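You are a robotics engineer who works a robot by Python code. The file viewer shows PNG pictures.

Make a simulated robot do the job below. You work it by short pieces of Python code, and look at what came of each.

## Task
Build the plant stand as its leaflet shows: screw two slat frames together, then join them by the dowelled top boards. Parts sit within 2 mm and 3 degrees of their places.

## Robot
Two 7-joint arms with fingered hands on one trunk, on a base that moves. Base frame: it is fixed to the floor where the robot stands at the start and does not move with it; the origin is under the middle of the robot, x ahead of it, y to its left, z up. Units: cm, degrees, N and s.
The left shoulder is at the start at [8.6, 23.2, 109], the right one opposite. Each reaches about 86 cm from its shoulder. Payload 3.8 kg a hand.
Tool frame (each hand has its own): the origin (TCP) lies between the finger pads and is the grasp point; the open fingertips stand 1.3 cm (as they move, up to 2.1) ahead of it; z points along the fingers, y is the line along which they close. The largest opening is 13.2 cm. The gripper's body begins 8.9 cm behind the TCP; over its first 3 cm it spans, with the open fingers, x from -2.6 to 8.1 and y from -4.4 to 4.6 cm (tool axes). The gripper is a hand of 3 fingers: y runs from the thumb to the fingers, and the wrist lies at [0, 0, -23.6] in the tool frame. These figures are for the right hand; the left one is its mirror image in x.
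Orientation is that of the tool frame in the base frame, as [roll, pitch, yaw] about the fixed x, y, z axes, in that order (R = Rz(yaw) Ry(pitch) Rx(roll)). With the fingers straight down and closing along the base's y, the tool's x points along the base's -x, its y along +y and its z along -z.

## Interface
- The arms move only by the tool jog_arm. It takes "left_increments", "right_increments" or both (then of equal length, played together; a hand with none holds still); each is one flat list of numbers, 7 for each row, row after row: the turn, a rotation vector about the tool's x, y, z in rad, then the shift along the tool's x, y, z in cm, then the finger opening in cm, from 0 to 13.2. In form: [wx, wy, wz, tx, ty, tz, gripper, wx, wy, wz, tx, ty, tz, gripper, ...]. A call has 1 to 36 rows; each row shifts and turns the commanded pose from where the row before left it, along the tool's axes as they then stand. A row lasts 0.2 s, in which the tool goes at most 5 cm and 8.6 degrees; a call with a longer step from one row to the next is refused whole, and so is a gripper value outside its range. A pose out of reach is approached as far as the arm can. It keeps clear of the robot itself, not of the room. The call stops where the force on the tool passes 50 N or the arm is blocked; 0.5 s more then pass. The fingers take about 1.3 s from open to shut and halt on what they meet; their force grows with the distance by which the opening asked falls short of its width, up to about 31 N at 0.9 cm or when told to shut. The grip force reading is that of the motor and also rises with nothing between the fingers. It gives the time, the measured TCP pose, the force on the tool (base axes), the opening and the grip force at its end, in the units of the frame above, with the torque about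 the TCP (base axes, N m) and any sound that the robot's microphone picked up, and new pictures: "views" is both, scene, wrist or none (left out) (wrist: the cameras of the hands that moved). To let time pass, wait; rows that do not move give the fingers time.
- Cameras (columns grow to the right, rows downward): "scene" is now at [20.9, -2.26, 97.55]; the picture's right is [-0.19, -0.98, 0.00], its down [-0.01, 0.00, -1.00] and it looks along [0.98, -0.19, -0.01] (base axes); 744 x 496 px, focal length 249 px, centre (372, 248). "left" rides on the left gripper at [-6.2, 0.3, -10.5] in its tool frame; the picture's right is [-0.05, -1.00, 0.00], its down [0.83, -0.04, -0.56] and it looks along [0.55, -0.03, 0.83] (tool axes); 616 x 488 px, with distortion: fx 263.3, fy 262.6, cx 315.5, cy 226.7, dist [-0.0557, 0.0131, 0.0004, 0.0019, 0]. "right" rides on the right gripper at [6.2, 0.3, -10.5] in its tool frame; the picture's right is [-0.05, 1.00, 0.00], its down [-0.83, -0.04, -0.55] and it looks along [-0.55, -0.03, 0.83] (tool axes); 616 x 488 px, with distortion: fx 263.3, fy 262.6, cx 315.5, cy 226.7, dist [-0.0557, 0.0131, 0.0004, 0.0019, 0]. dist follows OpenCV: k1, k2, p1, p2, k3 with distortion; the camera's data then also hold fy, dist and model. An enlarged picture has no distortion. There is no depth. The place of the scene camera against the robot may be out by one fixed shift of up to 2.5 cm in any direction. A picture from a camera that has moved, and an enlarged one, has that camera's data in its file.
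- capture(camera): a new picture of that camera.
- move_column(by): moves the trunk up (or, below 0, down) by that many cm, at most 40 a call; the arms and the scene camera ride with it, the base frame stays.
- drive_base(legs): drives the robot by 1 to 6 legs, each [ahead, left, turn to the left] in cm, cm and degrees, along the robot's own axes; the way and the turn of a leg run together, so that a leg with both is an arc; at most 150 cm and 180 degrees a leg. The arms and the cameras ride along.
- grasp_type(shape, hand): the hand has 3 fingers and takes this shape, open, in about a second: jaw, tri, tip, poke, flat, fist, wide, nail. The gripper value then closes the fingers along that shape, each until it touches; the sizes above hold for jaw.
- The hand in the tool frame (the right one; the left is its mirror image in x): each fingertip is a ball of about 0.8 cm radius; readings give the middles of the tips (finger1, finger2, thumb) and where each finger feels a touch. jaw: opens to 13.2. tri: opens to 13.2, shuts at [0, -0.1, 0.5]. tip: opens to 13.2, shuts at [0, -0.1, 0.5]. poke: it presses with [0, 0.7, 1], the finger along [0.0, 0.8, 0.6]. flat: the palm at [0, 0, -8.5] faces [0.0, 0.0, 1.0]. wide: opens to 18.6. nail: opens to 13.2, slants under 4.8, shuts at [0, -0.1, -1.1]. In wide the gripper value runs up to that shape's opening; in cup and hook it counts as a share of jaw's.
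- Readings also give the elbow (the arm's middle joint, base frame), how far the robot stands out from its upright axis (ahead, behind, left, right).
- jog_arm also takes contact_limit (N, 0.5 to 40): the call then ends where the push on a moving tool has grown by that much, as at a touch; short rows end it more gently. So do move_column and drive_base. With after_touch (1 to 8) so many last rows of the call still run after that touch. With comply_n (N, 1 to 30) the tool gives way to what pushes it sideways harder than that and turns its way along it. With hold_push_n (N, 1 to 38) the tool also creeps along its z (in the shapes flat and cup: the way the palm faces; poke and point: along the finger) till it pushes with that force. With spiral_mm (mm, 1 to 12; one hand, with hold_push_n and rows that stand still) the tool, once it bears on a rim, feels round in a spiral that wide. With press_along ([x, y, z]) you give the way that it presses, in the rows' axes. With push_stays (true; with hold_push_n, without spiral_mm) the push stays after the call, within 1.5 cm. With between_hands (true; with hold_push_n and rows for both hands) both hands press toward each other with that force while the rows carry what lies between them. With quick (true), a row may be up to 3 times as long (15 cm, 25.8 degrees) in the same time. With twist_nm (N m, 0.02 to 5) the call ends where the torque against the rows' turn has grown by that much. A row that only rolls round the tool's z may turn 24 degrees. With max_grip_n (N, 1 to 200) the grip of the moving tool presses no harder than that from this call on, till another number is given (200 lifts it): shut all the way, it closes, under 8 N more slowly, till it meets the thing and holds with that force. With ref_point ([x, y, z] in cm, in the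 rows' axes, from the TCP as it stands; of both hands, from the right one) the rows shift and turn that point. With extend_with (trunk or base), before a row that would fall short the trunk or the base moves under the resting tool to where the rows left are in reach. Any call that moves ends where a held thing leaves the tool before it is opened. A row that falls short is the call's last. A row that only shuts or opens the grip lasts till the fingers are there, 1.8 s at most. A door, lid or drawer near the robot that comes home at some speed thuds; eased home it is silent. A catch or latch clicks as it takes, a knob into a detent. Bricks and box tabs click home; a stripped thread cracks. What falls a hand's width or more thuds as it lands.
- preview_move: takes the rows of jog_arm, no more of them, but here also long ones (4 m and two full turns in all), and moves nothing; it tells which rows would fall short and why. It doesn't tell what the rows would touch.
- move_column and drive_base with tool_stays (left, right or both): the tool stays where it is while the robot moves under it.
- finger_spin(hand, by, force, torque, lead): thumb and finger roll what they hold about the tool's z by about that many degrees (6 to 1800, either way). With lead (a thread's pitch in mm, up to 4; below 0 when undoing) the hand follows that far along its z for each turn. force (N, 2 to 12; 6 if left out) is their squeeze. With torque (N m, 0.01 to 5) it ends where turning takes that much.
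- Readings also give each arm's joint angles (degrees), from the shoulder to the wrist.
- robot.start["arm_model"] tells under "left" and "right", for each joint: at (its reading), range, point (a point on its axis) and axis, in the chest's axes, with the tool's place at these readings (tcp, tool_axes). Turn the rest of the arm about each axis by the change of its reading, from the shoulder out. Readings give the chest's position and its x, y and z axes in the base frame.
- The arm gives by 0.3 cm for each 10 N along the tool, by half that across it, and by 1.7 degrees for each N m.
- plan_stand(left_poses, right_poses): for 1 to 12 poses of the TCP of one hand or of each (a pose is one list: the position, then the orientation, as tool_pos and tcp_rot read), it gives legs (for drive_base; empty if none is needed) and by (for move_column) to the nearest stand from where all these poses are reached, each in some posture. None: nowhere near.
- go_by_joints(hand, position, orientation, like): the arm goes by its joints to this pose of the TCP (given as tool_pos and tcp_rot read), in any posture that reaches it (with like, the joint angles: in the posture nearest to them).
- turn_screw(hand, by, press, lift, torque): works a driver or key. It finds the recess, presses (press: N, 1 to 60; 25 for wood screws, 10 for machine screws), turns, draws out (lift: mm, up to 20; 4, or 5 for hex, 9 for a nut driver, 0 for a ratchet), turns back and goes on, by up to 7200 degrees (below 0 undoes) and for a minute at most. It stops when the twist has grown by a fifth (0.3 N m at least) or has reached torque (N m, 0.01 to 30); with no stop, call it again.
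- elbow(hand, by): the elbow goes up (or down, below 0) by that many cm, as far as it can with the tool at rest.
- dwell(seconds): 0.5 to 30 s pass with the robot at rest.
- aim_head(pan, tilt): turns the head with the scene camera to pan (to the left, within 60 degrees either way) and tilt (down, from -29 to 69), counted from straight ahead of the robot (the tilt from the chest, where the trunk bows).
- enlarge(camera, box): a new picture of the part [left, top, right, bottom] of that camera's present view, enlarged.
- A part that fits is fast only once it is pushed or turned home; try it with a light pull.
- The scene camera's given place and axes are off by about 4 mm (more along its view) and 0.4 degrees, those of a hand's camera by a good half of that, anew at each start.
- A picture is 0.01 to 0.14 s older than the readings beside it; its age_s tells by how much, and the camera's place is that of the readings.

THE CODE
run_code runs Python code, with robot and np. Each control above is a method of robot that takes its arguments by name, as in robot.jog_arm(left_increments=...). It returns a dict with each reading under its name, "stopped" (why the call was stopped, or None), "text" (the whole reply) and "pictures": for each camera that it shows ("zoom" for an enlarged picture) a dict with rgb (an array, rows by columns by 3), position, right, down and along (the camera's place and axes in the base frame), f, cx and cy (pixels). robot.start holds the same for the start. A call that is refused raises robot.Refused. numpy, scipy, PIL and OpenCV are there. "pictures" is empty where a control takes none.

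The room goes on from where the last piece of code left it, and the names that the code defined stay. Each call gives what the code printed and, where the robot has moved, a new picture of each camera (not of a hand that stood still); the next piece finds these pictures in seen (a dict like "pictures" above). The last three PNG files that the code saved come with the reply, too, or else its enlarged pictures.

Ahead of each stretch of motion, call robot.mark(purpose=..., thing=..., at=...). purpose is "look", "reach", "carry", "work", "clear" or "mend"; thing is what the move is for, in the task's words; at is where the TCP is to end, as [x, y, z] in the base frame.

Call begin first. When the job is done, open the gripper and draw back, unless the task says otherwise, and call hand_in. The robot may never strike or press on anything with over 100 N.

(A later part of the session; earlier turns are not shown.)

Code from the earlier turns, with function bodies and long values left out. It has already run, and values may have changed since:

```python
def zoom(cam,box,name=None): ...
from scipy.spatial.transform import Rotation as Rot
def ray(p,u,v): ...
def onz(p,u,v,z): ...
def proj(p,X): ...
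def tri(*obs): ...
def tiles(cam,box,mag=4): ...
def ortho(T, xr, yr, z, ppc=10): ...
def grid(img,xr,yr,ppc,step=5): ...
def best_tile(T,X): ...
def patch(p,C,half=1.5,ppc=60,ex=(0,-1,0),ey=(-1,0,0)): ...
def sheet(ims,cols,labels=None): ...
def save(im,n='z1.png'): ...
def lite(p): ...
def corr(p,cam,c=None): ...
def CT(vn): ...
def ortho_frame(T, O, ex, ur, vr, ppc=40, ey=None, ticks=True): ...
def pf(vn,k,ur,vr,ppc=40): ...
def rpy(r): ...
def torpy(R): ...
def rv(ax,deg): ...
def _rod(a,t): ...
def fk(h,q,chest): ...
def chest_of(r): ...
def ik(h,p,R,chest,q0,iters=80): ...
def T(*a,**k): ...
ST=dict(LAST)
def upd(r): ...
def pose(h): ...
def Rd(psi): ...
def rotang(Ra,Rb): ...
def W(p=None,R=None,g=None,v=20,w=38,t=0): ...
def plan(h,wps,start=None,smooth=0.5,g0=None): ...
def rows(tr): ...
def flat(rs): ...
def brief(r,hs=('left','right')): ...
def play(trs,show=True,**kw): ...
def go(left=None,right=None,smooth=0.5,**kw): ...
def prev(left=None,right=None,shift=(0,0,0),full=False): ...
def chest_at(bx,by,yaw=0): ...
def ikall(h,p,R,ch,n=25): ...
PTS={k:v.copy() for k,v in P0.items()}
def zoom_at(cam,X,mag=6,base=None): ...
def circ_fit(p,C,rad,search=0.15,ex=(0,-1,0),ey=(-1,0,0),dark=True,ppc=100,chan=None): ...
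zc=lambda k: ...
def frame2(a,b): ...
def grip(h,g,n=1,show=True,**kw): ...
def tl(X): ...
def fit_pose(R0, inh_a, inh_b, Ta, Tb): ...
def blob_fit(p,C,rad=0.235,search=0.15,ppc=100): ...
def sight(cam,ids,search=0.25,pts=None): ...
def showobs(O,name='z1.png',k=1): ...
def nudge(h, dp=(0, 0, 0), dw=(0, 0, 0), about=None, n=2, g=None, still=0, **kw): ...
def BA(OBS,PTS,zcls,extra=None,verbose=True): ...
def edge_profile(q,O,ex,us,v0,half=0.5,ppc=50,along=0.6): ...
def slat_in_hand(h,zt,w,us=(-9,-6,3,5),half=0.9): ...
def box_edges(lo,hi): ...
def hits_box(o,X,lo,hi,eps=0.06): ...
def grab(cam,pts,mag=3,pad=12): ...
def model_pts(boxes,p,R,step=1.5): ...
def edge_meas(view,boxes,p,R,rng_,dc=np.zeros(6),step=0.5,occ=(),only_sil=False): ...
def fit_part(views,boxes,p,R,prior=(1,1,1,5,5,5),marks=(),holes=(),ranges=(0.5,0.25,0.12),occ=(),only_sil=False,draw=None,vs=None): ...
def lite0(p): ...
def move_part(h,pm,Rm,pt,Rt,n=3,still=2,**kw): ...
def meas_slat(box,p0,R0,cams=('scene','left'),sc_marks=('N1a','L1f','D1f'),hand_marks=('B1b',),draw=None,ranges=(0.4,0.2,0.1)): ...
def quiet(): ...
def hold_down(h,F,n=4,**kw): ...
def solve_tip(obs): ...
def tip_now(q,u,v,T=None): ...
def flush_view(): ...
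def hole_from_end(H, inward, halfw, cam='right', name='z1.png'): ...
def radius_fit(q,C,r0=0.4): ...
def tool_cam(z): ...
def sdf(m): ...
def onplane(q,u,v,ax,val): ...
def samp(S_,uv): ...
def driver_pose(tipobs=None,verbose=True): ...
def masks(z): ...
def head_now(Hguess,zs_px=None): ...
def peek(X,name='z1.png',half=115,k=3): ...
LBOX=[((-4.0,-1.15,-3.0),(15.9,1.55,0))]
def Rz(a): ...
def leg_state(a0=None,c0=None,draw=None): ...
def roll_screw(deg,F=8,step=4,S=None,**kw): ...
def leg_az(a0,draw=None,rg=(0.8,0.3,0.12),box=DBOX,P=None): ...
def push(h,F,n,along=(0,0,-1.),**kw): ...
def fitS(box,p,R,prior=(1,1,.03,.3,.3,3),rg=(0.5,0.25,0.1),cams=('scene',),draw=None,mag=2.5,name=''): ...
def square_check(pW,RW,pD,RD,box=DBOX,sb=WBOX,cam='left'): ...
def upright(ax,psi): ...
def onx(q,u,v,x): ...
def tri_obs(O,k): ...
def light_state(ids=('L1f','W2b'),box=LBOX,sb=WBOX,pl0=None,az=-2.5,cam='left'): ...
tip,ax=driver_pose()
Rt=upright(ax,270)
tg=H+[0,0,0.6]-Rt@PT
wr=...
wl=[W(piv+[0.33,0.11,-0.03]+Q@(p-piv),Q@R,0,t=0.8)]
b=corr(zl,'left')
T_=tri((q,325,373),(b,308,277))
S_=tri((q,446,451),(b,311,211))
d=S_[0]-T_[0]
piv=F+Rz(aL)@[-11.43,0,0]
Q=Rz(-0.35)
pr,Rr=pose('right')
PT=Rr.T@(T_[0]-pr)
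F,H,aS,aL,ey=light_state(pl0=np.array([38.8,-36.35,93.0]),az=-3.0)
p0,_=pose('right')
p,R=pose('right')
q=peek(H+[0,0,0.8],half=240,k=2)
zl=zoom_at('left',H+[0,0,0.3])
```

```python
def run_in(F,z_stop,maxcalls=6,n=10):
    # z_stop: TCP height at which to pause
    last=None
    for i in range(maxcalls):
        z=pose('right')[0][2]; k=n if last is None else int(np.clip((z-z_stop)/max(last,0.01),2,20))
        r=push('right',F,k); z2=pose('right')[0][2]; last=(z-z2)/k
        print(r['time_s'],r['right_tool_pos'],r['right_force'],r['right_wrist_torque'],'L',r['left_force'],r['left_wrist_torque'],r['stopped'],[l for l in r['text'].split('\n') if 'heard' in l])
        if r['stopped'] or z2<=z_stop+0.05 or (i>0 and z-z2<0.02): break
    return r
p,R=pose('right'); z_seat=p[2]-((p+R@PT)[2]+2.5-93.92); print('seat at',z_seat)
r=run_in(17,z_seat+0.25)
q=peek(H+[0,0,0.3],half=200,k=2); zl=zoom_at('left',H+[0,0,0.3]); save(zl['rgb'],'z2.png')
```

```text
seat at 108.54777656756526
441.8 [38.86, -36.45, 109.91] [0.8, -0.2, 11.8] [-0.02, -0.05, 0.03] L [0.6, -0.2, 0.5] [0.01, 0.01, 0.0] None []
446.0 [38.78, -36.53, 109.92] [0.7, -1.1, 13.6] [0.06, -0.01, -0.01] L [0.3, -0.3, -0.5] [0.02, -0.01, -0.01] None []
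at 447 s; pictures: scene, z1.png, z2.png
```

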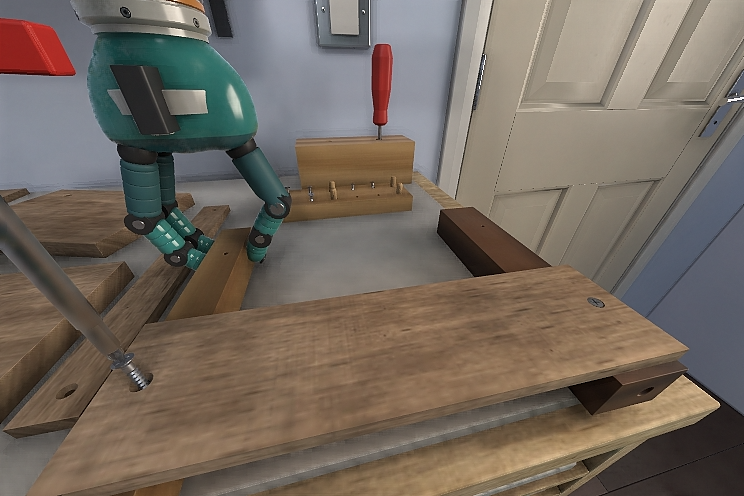

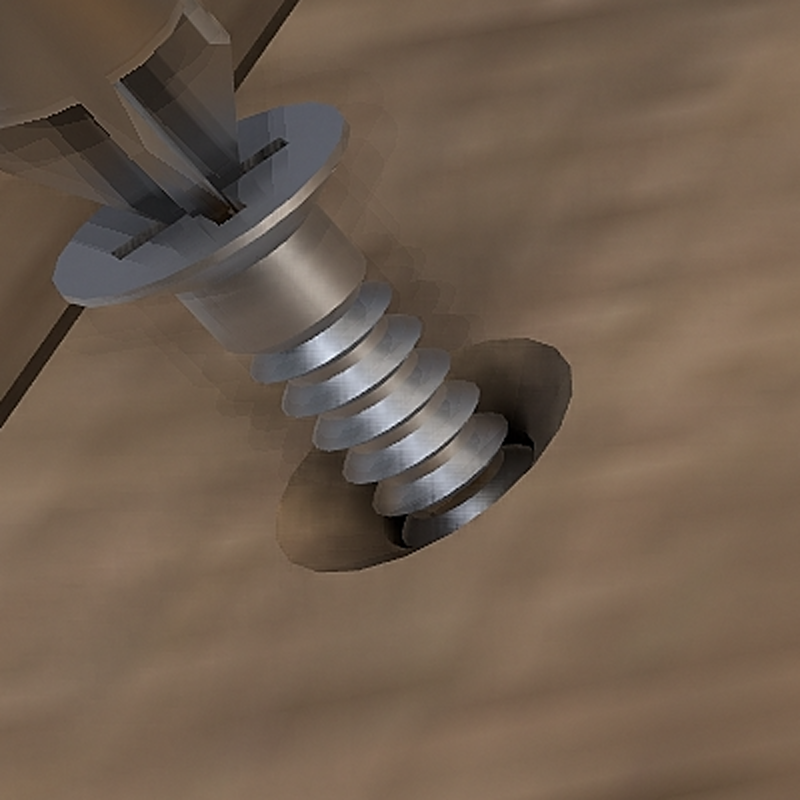

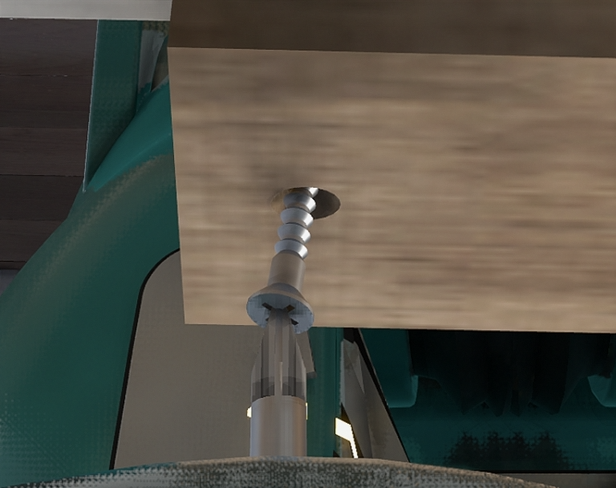

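```python
robot.mark(purpose='mend',thing='screw',at=[38.8,-36.8,109.9])
r=push('right',3,4); brief(r,('right',))
q=peek(H+[0,0,0.8],half=240,k=2); zl=zoom_at('left',H+[0,0,0.6]); save(zl['rgb'],'z2.png'); tip,ax=driver_pose()
```

```text
t=448.4 stopped=None
 right pos [38.84, -36.73, 110.15] rot [-179.7, 2.3, -90.1] F [0.3, 0.1, -0.9] T [0.02, -0.02, 0.02] w 3.75 gf 31.0 q [110.6, 34.1, -67.1, 106.5, -71.3, 91.8, 98.0] elb [40.02, -67.61, 130.61]
  right joints allow a turn about the tool's z of: [130.0, -270.0]
  left_touch: [[-1.21, 1.41, 0.51], [1.12, 1.33, 0.51], [0.05, -1.34, 0.4]]
  right_touch: [[1.1, 2.12, 0.53], [-1.18, 2.22, 0.66], [0.01, -1.97, 0.29]]
driver shift [ 0.08  0.18 -0.7   0.27  0.47 -1.4 ] tip [ 0.   -0.21 14.95] axis deg [ 0.69 -1.11] rms 0.9
at 448 s; pictures: scene, z1.png, z2.png
```

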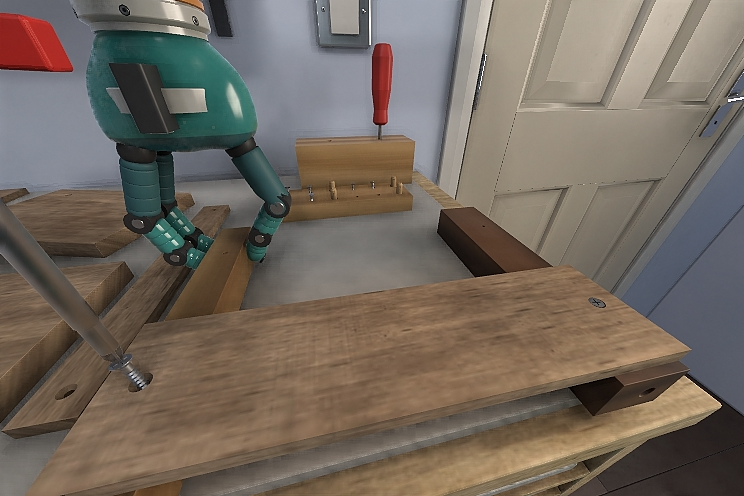

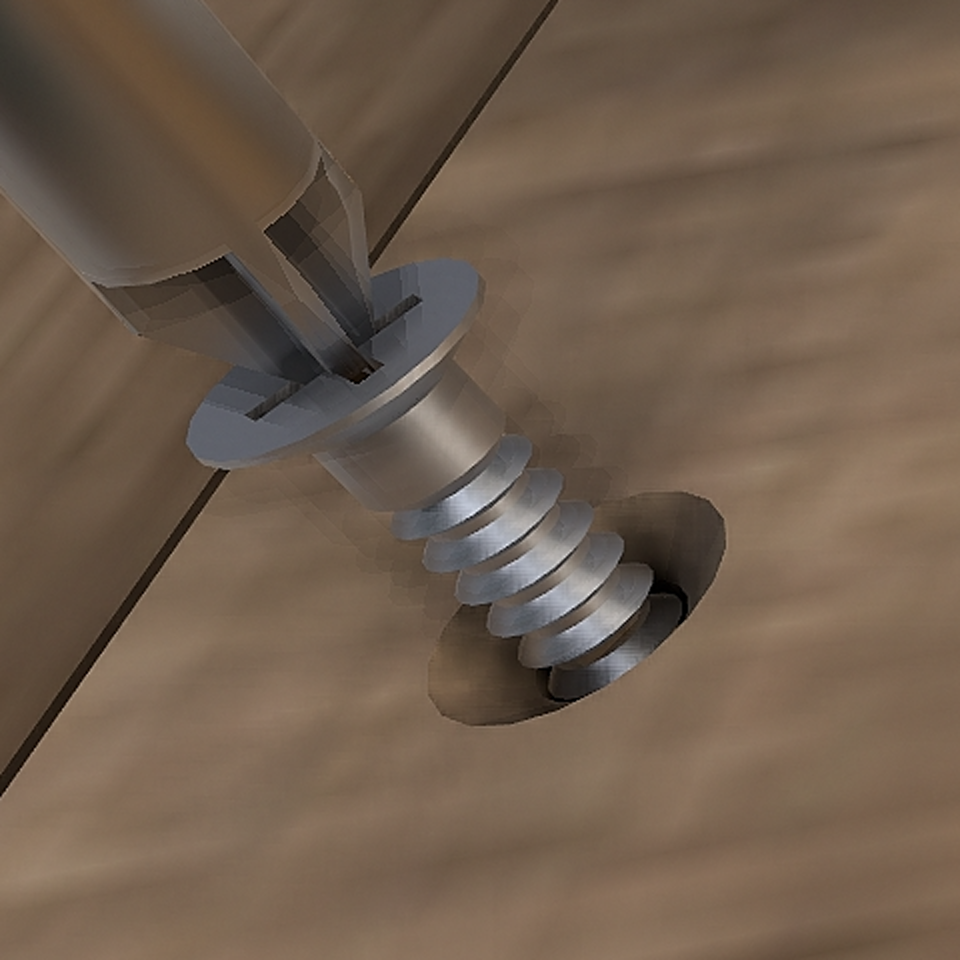

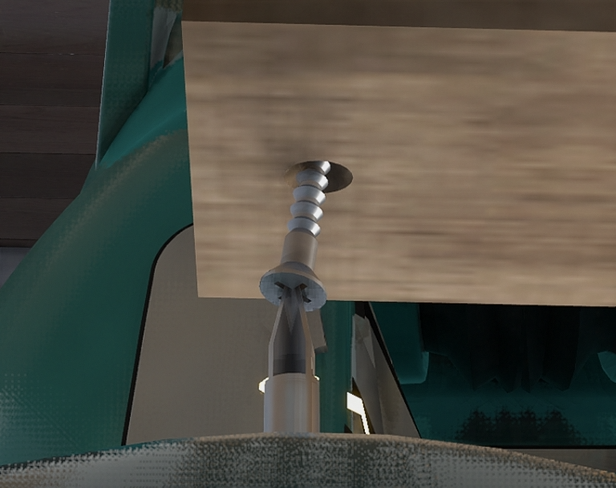

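```python
b=corr(zl,'left')
Hd=tri((q,335,360),(b,293,291)); Ho=tri((q,577,608),(b,319,176)); print(Hd,Ho,Hd[0]-Ho[0])
print('bore',onz(q,618,648,Ho[0][2]-0.21))
F,H,aS,aL,ey=light_state(pl0=np.array([38.8,-36.35,93.0]),az=-3.0); quiet()
p,R=pose('right'); print(p+R@tip,R@ax)
```

```text
(array([ 39.02, -36.03,  95.21]), [0.079, 0.079]) (array([ 38.82, -36.27,  93.93]), [0.088, 0.088]) [0.2  0.24 1.28]
bore [ 38.8  -36.22  93.72]
foot (array([ 50.19, -37.04,  93.06]), [0.07, 0.07]) hole (array([ 38.83, -36.26,  93.94]), [0.078, 0.078])
fit n [85] mad [0.012] sd [0.03 0.02 0.01 0.04 0.05 0.12] view corr [[-0.0, 0.0, -0.0, -0.0, 0.0, 0.0]]
fit n [68] mad [0.014] sd [0.01 0.01 0.01 0.05 0.05 0.07] view corr [[-0.0, 0.0, -0.0, -0.0, -0.0, -0.0]]
hand: slat az 86.62 leg az -3.44 rel 90.06; hole across leg 0.07; along (tri) 0.05
[ 39.13 -36.13  95.21] [ 0.02  0.03 -1.  ]
at 448 s; pictures: q.png
```

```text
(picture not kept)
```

```python
def steer(dp,Rt,tip,F=3,n=3,still=1):
    # shift the bit's tip by dp and turn the hand to Rt about it, under a held vertical push
    p,R=pose('right'); w=Rot.from_matrix(R.T@Rt).as_rotvec()/n; t=R.T@np.array([dp[0],dp[1],0])/n
    r=upd(robot.jog_arm(right_increments=[*w,*t,0]*n+[0]*7*still,ref_point=list(map(float,tip)),hold_push_n=F,press_along=(R.T@[0,0,-1.]).round(4).tolist())); return r
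r=steer((-0.27,-0.31),upright(ax,270),tip); brief(r,('right',))
q=peek(H+[0,0,0.8],half=240,k=2); zl=zoom_at('left',H+[0,0,0.6]); save(zl['rgb'],'z2.png'); tip,ax=driver_pose(); p,R=pose('right'); print(p+R@tip,R@ax)
b=corr(zl,'left'); print('upright head would be at',proj(q,[38.76,-36.33,95.25]),proj(b,[38.76,-36.33,95.25]),'hole',proj(q,H),proj(b,H))
```

```text
t=449.4 stopped=None
 right pos [38.76, -36.55, 110.12] rot [179.1, 0.7, -90.1] F [0.3, 0.7, -0.5] T [0.07, -0.03, 0.03] w 3.75 gf 31.0 q [111.0, 32.8, -67.6, 104.2, -70.2, 93.2, 97.2] elb [39.98, -66.66, 130.63]
  right joints allow a turn about the tool's z of: [130.0, -270.0]
  left_touch: [[-1.26, 1.42, 0.58], [1.14, 1.37, 0.47], [0.0, -1.33, 0.4]]
  right_touch: [[1.05, 2.24, 0.53], [-1.16, 2.2, 0.53], [-0.03, -2.01, 0.3]]
driver shift [ 0.11  0.2  -0.71  0.38 -1.47 -1.71] tip [-0.48 -0.22 14.93] axis deg [-1.26 -1.19] rms 0.92
[ 38.75 -35.88  95.2 ] [ 0.01  0.03 -1.  ]
upright head would be at [[412.54 408.49]] [[313.89 311.24]] hole [[597.41 607.88]] [[310.84 184.04]]
at 450 s; pictures: scene, z1.png, z2.png
```

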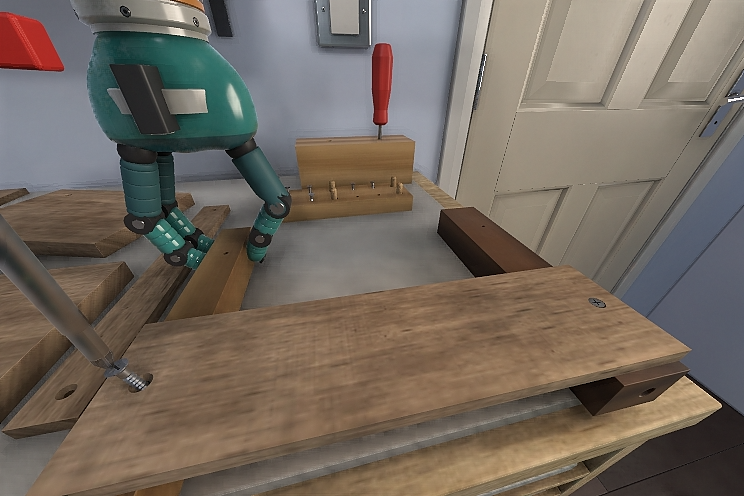

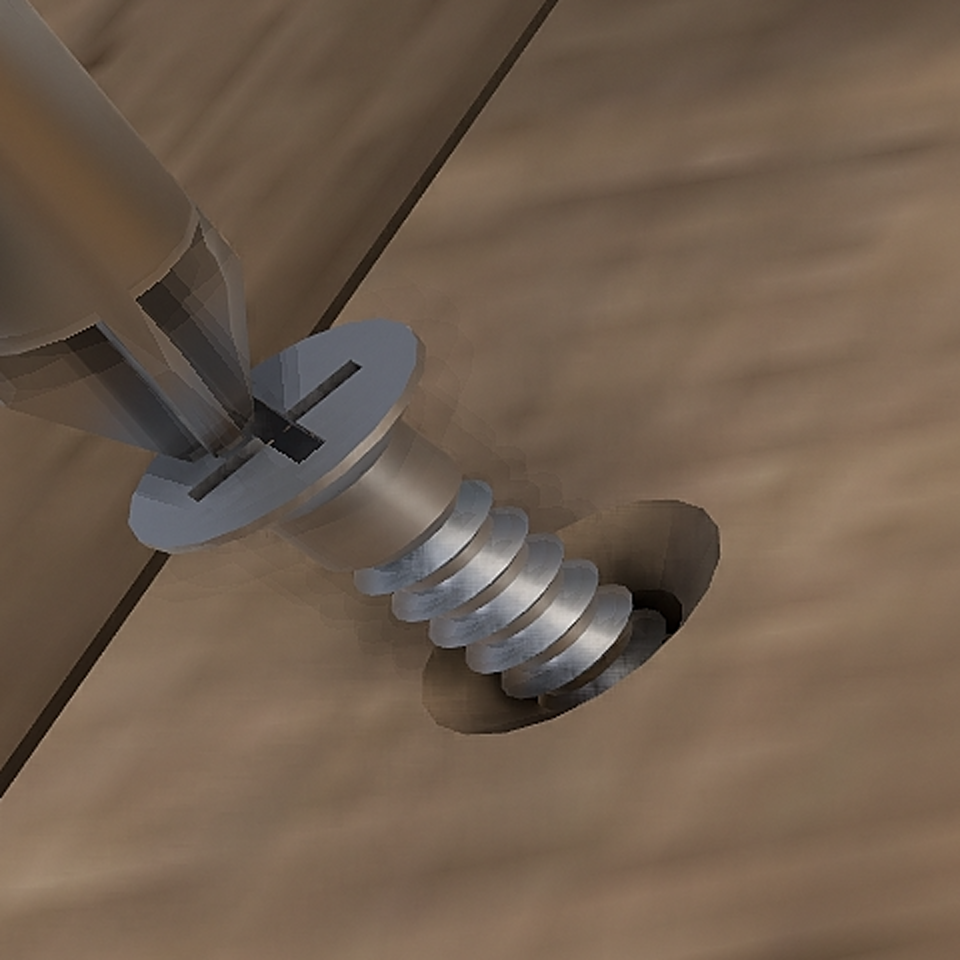

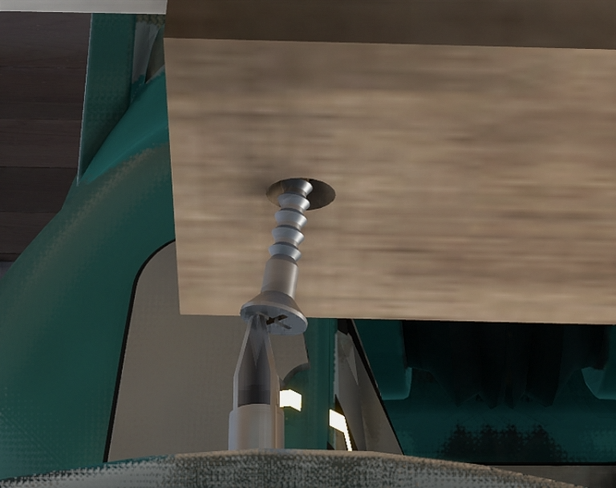

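```python
def tie(b,u,v,X):
    # shift camera b so that its ray (u,v) passes through X
    o,d=ray(b,u,v); w=X-o; b=dict(b); b['position']=o+(w-(w@d)*d); return b
def axis2(q,l1,b,l2):
    n1=np.cross(ray(q,*l1[0])[1],ray(q,*l1[1])[1]); n2=np.cross(ray(b,*l2[0])[1],ray(b,*l2[1])[1]); a=np.cross(n1,n2); a/=np.linalg.norm(a); return a*np.sign(a[2])
Ho=onz(q,571,617,93.93); b2=tie(b,301,194,Ho)
Hd=tri((q,272,435),(b2,274,319)); print(Ho,Hd)
a=axis2(q,((272,435),(567,641)),b2,((274,319),(296,189))); print('axis',a,'point',Hd[0]-2.48*a)
Tp=tri((q,226,440),(b2,258,317)); print('tip',Tp)
V=grab('left',model_pts(LBOX,np.array([38.8,-36.35,93.0]),Rz(-3.4)),2); bb=fit_part([V],LBOX,np.array([38.8,-36.35,93.0]),Rz(-3.4),prior=(1,1,.01,.05,.05,3),ranges=(0.4,0.2,0.1),vs=[1e-4]*6); print(bb[0]+b2['position']-b['position'],b2['position']-b['position']); quiet()
```

```text
[ 38.83 -36.18  93.93] (array([ 38.8 , -35.91,  95.22]), [0.001, 0.001])
axis [-0.02  0.15  0.99] point [ 38.83 -36.28  92.77]
tip (array([ 38.83, -35.74,  95.21]), [0.014, 0.014])
fit n [69] mad [0.013] sd [0.01 0.01 0.01 0.05 0.05 0.07] view corr [[0.0, -0.0, 0.0, 0.0, -0.0, -0.0]]
[ 38.9  -36.25  92.9 ] [ 0.04 -0.03 -0.1 ]
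at 450 s; pictures: q.png
```

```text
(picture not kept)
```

```python
p,R=pose('right'); tipT=R.T@(Tp[0]-p); Rt=upright(ax,270)
def at_tip(X,Rt,t): return np.array(X)-Rt@t
wr=[W(p+[0,0,0.45],R,0,t=0.3),W(at_tip([38.80,-35.92,95.6],Rt,tipT),Rt,0,t=0.6)]
r=go(right=wr,smooth=0.2)
q=peek(H+[0,0,0.8],half=240,k=2); zl=zoom_at('left',H+[0,0,0.6]); save(zl['rgb'],'z2.png'); tip,ax=driver_pose(); p,R=pose('right'); print(p+R@tip,R@ax)
```

```text
t=451.8 stopped=None
 right pos [39.08, -36.14, 110.37] rot [178.5, -1.3, -89.6] F [0.1, -0.1, -2.3] T [-0.03, -0.02, 0.02] w 3.77 gf 31.2 q [111.9, 31.1, -68.1, 101.5, -69.3, 95.0, 96.1] elb [40.04, -65.6, 130.99]
  right joints allow a turn about the tool's z of: [130.0, -270.0]
  left_touch: [[-1.2, 1.44, 0.52], [1.08, 1.3, 0.49], [-0.02, -1.3, 0.47]]
  right_touch: [[1.13, 2.2, 0.48], [-1.2, 2.19, 0.64], [0.05, -1.96, 0.27]]
  right err [ 0.27  0.08 -0.16] 0.49 deg
driver shift [ 0.07  0.17 -0.69  0.1   0.53 -1.22] tip [ 0.02 -0.18 14.96] axis deg [ 0.75 -0.94] rms 0.9
[ 38.87 -36.5   95.42] [-0.01 -0.04 -1.  ]
at 452 s; pictures: scene, right, z1.png, z2.png
```

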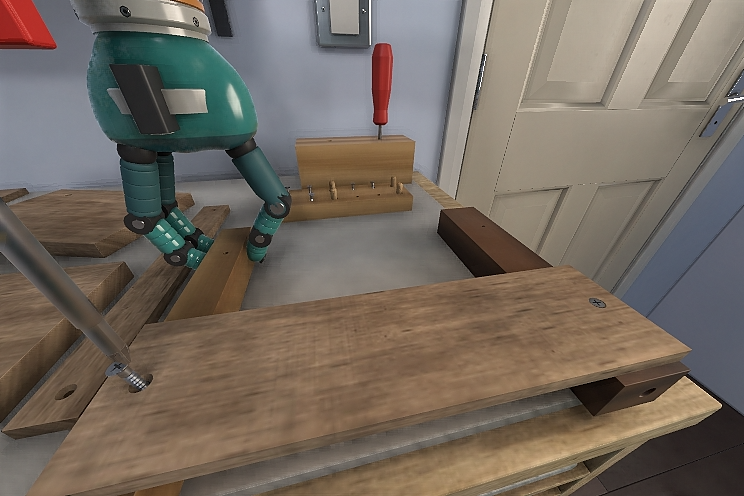

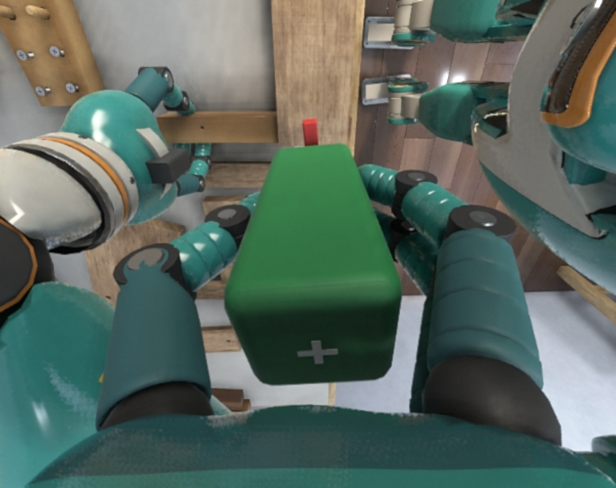

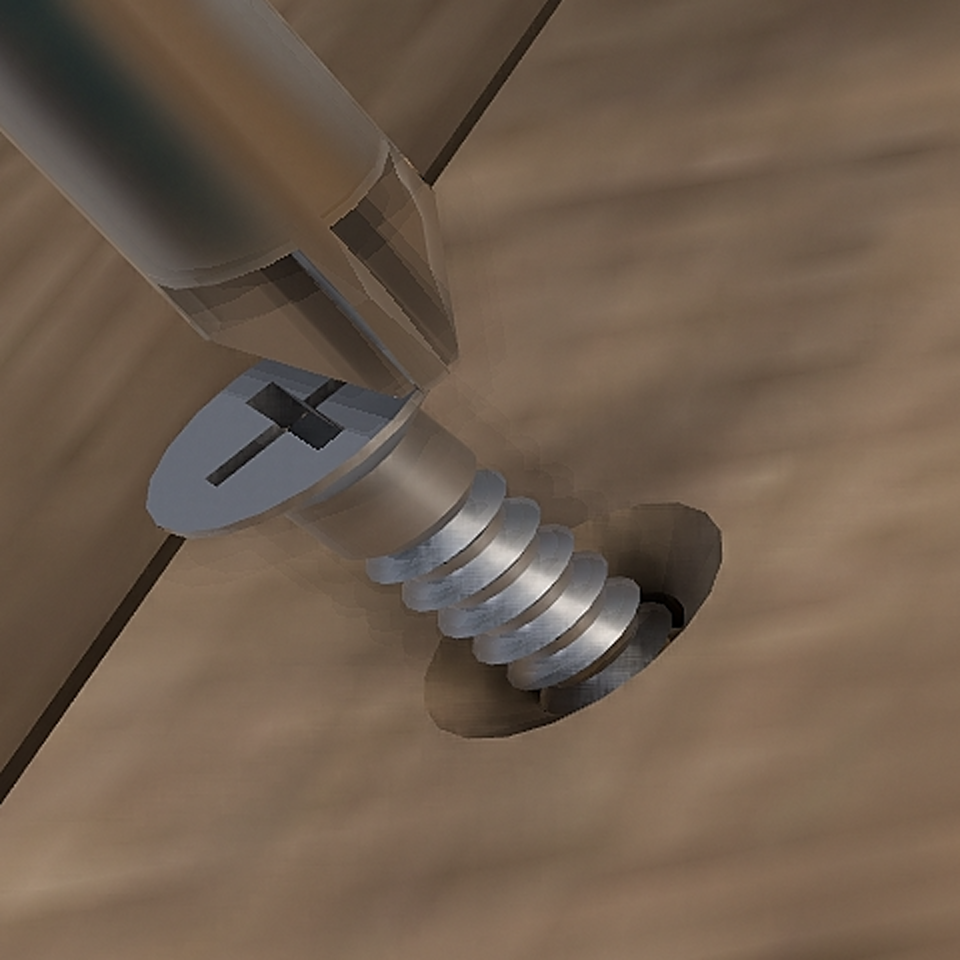

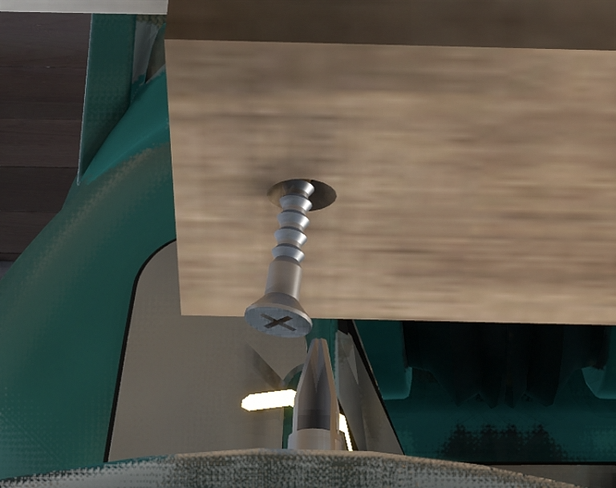

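```python
b=corr(zl,'left'); Ho=onz(q,573,620,93.93); b2=tie(b,302,194,Ho)
Hd=tri((q,290,422),(b2,279,322)); Tp=tri((q,435,378),(b2,319,340)); print(Ho,Hd,Tp)
p,R=pose('right'); tipT=R.T@(Tp[0]-p); Rt=upright(ax,270); print(tipT,torpy(Rt))
wr=[W(at_tip(Hd[0]+[0,0,0.3],Rt,tipT),Rt,0,t=0.6)]
r=go(right=wr,smooth=0.2)
q=peek(H+[0,0,0.8],half=240,k=2); zl=zoom_at('left',H+[0,0,0.6]); save(zl['rgb'],'z2.png')
```

```text
[ 38.82 -36.18  93.93] (array([ 38.81, -35.96,  95.26]), [0.002, 0.002]) (array([ 38.75, -36.44,  95.4 ]), [0.022, 0.022])
[-0.05 -0.06 14.98] [179.06   0.75 -90.01]
t=453.0 stopped=None
 right pos [39.02, -36.29, 110.42] rot [179.2, 0.8, -90.2] F [1.2, -0.3, -4.0] T [0.03, 0.01, 0.0] w 3.77 gf 31.2 q [111.4, 32.5, -67.4, 103.6, -69.8, 93.5, 97.2] elb [40.02, -66.12, 130.8]
  right joints allow a turn about the tool's z of: [130.0, -270.0]
  left_touch: [[-1.27, 1.37, 0.49], [1.12, 1.27, 0.54], [0.01, -1.31, 0.45]]
  right_touch: [[1.06, 2.18, 0.55], [-1.21, 2.21, 0.56], [0.04, -1.96, 0.33]]
  right err [ 0.03 -0.09 -0.11] 0.24 deg
at 453 s; pictures: scene, z1.png, z2.png
```

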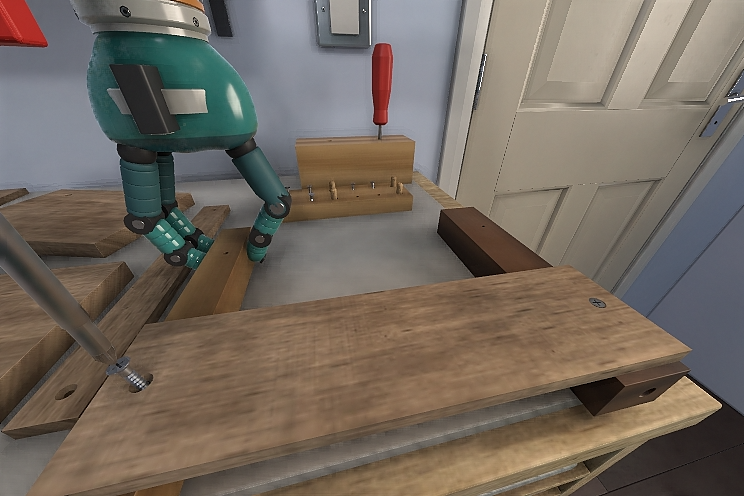

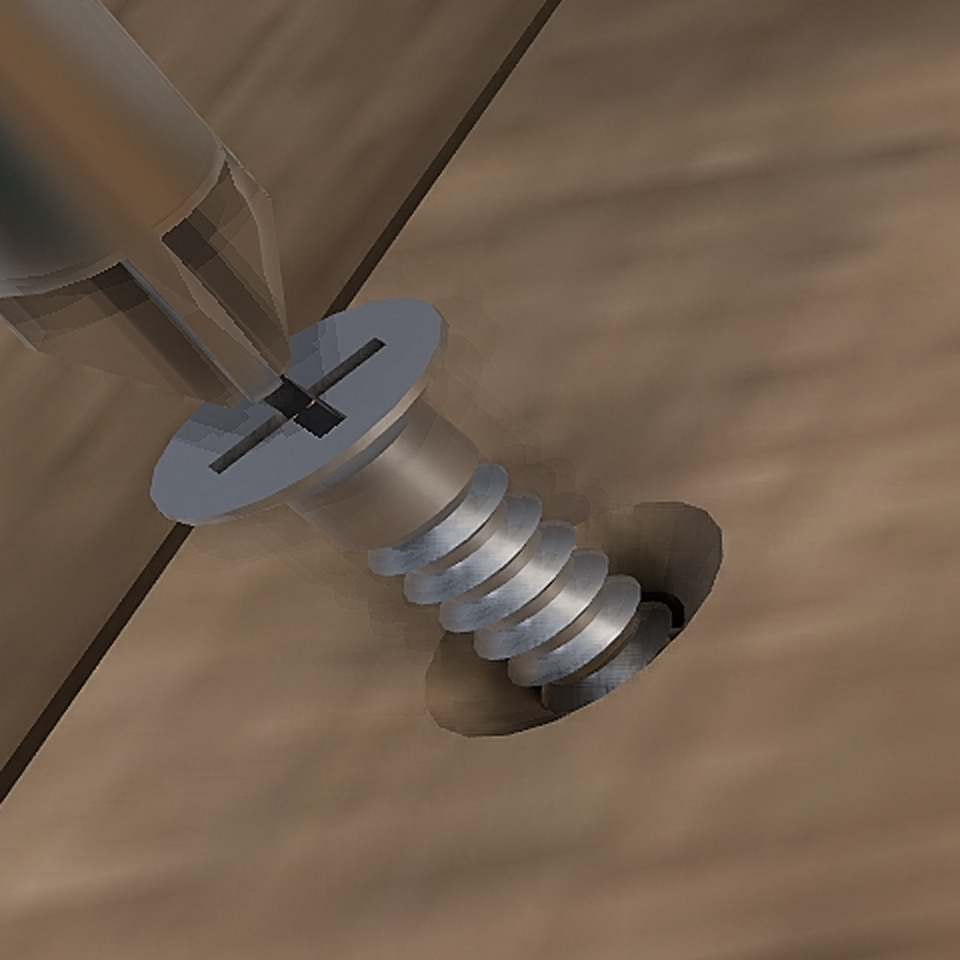

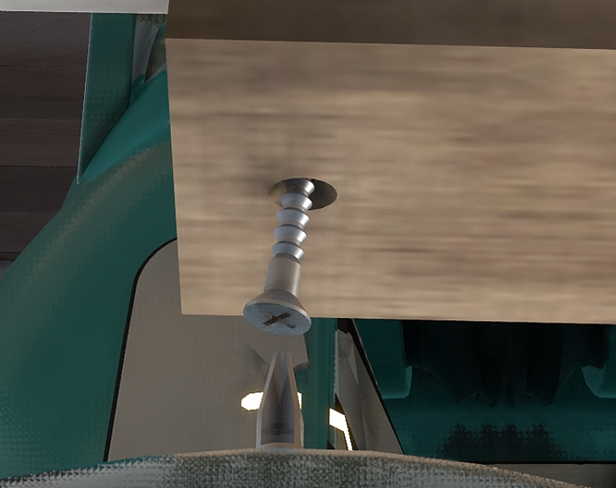

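```python
b=corr(zl,'left'); Ho=onz(q,573,620,93.93); b2=tie(b,302,194,Ho)
Hd=tri((q,298,405),(b2,278,320)); Tp=tri((q,265,390),(b2,280,350)); print(Ho,Hd,Tp)
p,R=pose('right'); d=Hd[0]-Tp[0]; e=np.array([38.83,-36.29,0])-Hd[0]*[1,1,0]
p1=p+d*[1,1,0.5]; p2=p+d+[0,0,-0.17]; p3=p2+e
r=play({'right':[(p,R,0),(p1,R,0),(p2,R,0),(p2,R,0),(p2+e/3,R,0),(p2+2*e/3,R,0),(p3,R,0)]})
q=peek(H+[0,0,0.8],half=240,k=2); zl=zoom_at('left',H+[0,0,0.6]); save(zl['rgb'],'z2.png')
```

```text
[ 38.81 -36.19  93.93] (array([ 38.87, -35.96,  95.26]), [0.002, 0.002]) (array([ 38.76, -36.  ,  95.5 ]), [0.025, 0.025])
t=454.5 stopped=None
 right pos [38.86, -36.52, 109.99] rot [179.2, 0.8, -90.2] F [0.0, 1.4, -3.1] T [-0.03, -0.03, 0.0] w 3.77 gf 30.7 q [110.9, 32.9, -67.6, 104.3, -70.2, 93.2, 97.3] elb [40.05, -66.49, 130.65]
  right joints allow a turn about the tool's z of: [130.0, -270.0]
  left_touch: [[-1.23, 1.39, 0.48], [1.09, 1.37, 0.44], [-0.01, -1.35, 0.41]]
  right_touch: [[1.1, 2.1, 0.43], [-1.22, 2.15, 0.63], [-0.01, -1.96, 0.3]]
  right err [-0.23  0.06 -0.02] 0.00 deg
at 455 s; pictures: scene, right, z1.png, z2.png
```

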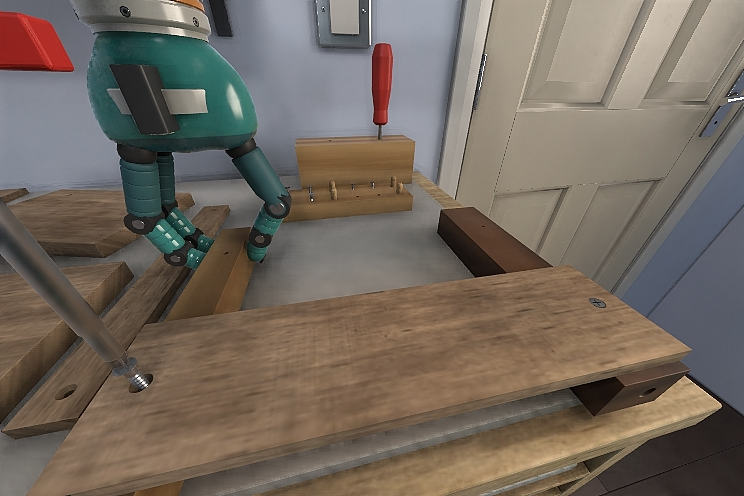

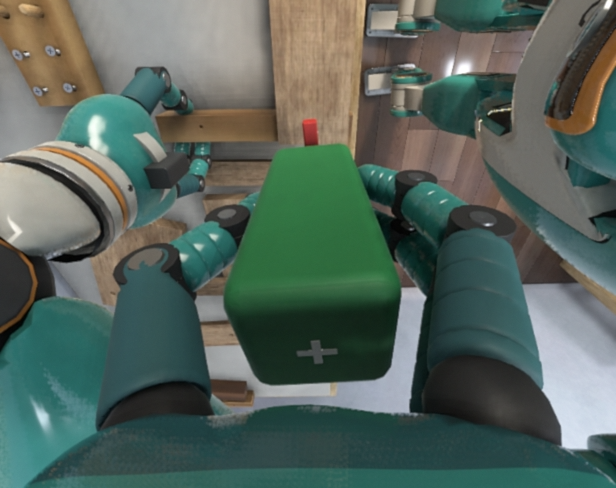

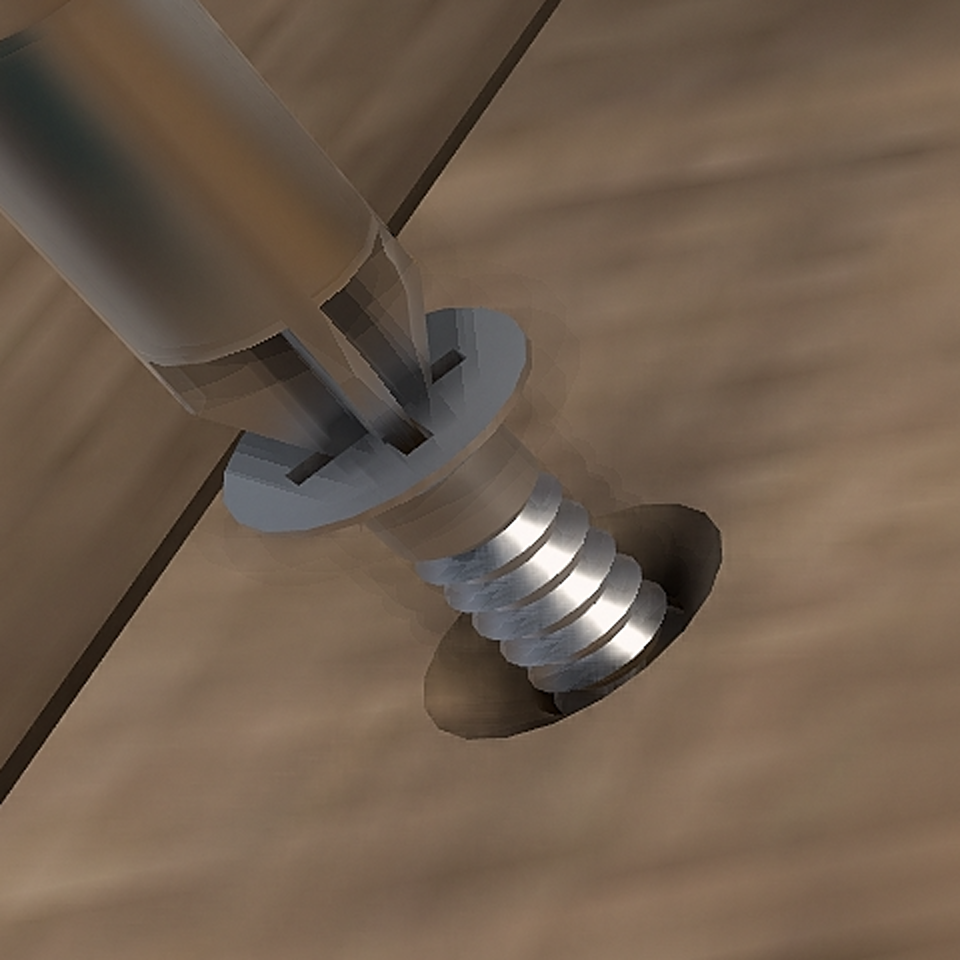

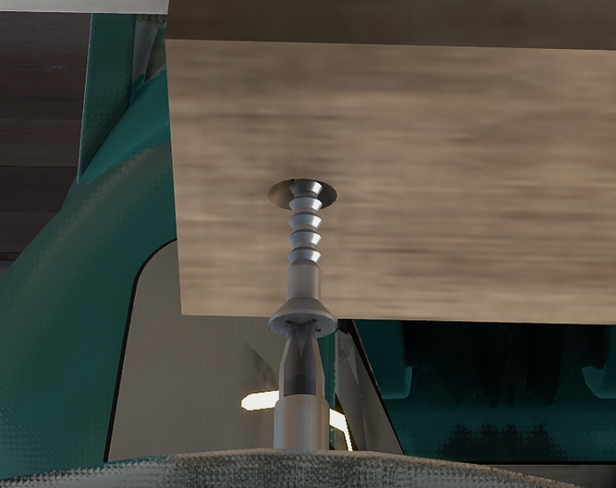

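```python
b=corr(zl,'left'); Ho=onz(q,573,621,93.93); b2=tie(b,302,194,Ho)
Hd=tri((q,375,419),(b2,303,323)); a=axis2(q,((375,419),(597,636)),b2,((303,323),(306,188))); print(Ho,Hd,'axis',a,'point',Hd[0]-2.48*a)
tip,ax=driver_pose(); p,R=pose('right'); print(p+R@tip,R@ax)
# bit axis straight from the pictures
print('bit axis',axis2(q,((105,55),(375,419)),b2,((302,445),(303,323)))); quiet()
```

```text
[ 38.81 -36.19  93.93] (array([ 38.75, -36.24,  95.25]), [0.005, 0.005]) axis [-0.04 -0.    1.  ] point [ 38.84 -36.23  92.77]
driver shift [ 0.08  0.16 -0.69  0.03  0.47 -1.27] tip [ 0.   -0.17 14.96] axis deg [ 0.69 -0.86] rms 0.88
[ 38.82 -36.32  95.03] [ 0.  0. -1.]
bit axis [ 0.07 -0.02  1.  ]
at 455 s; pictures: q.png
```

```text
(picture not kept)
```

```python
robot.mark(purpose='work',thing='screw',at=[38.9,-36.55,108.5])
r=nudge('right',(0.09,-0.05,-0.05),n=1,show=False)
r=push('right',6,3); brief(r,('right',))
q=peek(H+[0,0,0.8],half=240,k=2); zl=zoom_at('left',H+[0,0,0.6]); save(zl['rgb'],'z2.png')
```

```text
t=455.8 stopped=None
 right pos [39.22, -36.61, 109.78] rot [179.3, 0.9, -90.2] F [-0.1, 0.4, 3.8] T [0.01, -0.08, 0.01] w 3.75 gf 31.2 q [110.6, 32.9, -67.8, 104.1, -70.5, 93.0, 97.0] elb [39.97, -66.59, 130.67]
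  right joints allow a turn about the tool's z of: [130.0, -270.0]
  left_touch: [[-1.17, 1.34, 0.48], [1.1, 1.36, 0.46], [0.05, -1.28, 0.39]]
  right_touch: [[1.14, 2.15, 0.45], [-1.12, 2.21, 0.55], [0.03, -1.92, 0.27]]
at 457 s; pictures: scene, z1.png, z2.png
```

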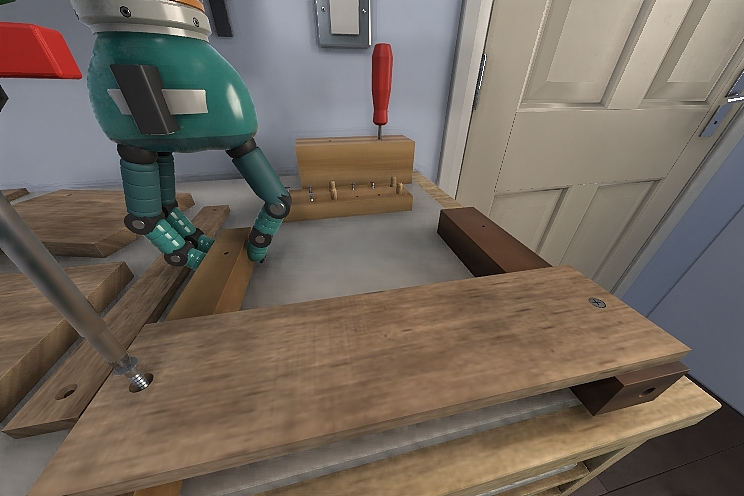

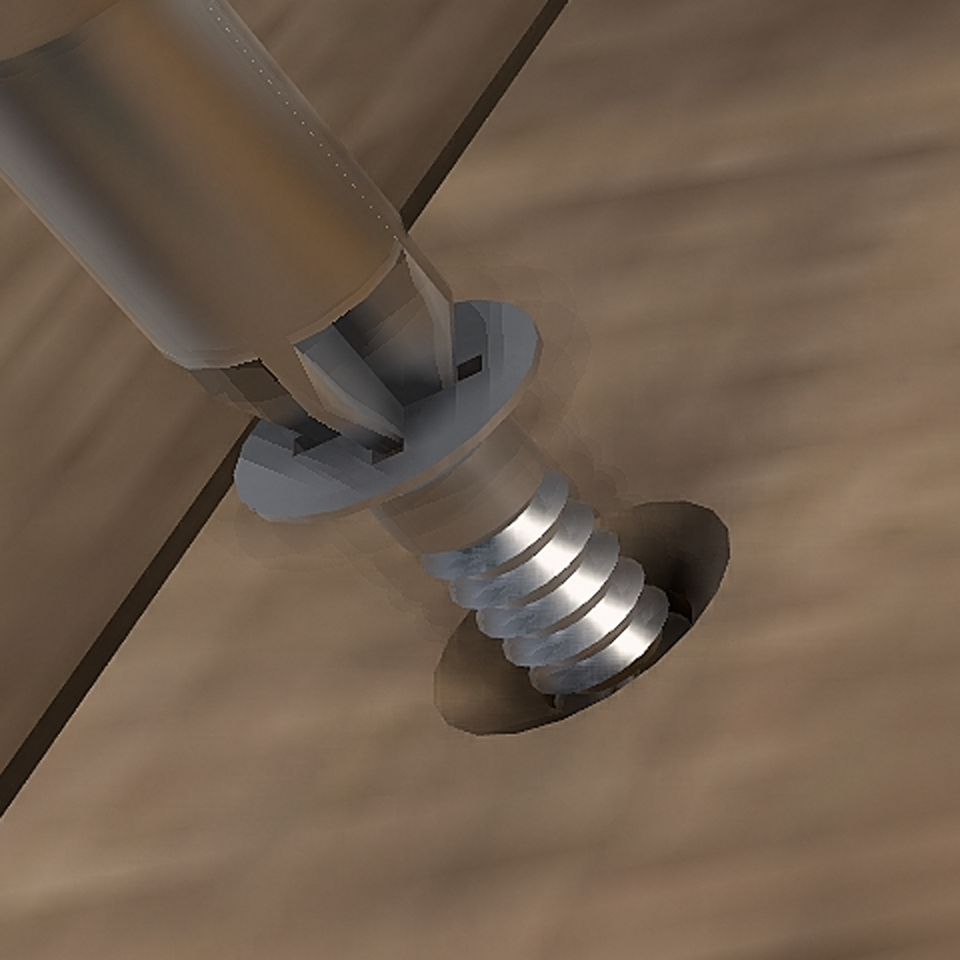

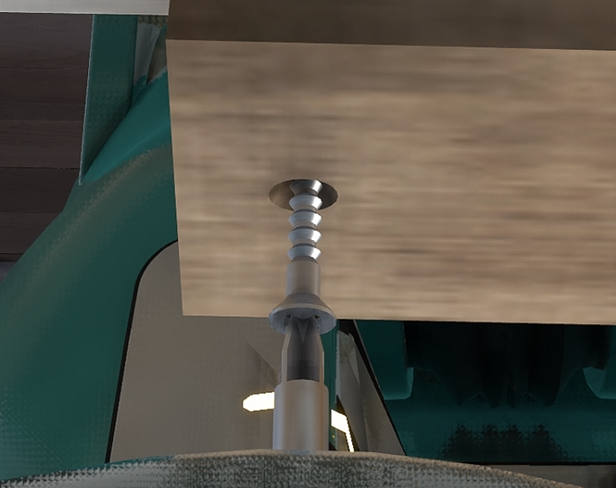

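```python
for Fz,n in((9,5),(12,5)):
    r=push('right',Fz,n); print(r['time_s'],r['right_tool_pos'],r['right_force'],r['right_wrist_torque'])
    zl=zoom_at('left',H+[0,0,0.6]); save(zl['rgb'],'z%d.png'%(2 if Fz==9 else 3))
q=peek(H+[0,0,0.8],half=240,k=2)
```

```text
459.4 [38.94, -36.46, 109.75] [-0.4, -1.0, 5.0] [0.0, 0.02, 0.06]
461.3 [39.1, -36.5, 109.56] [0.0, -1.0, 8.4] [-0.02, 0.0, 0.11]
at 462 s; pictures: scene, z2.png, z3.png, z1.png
```

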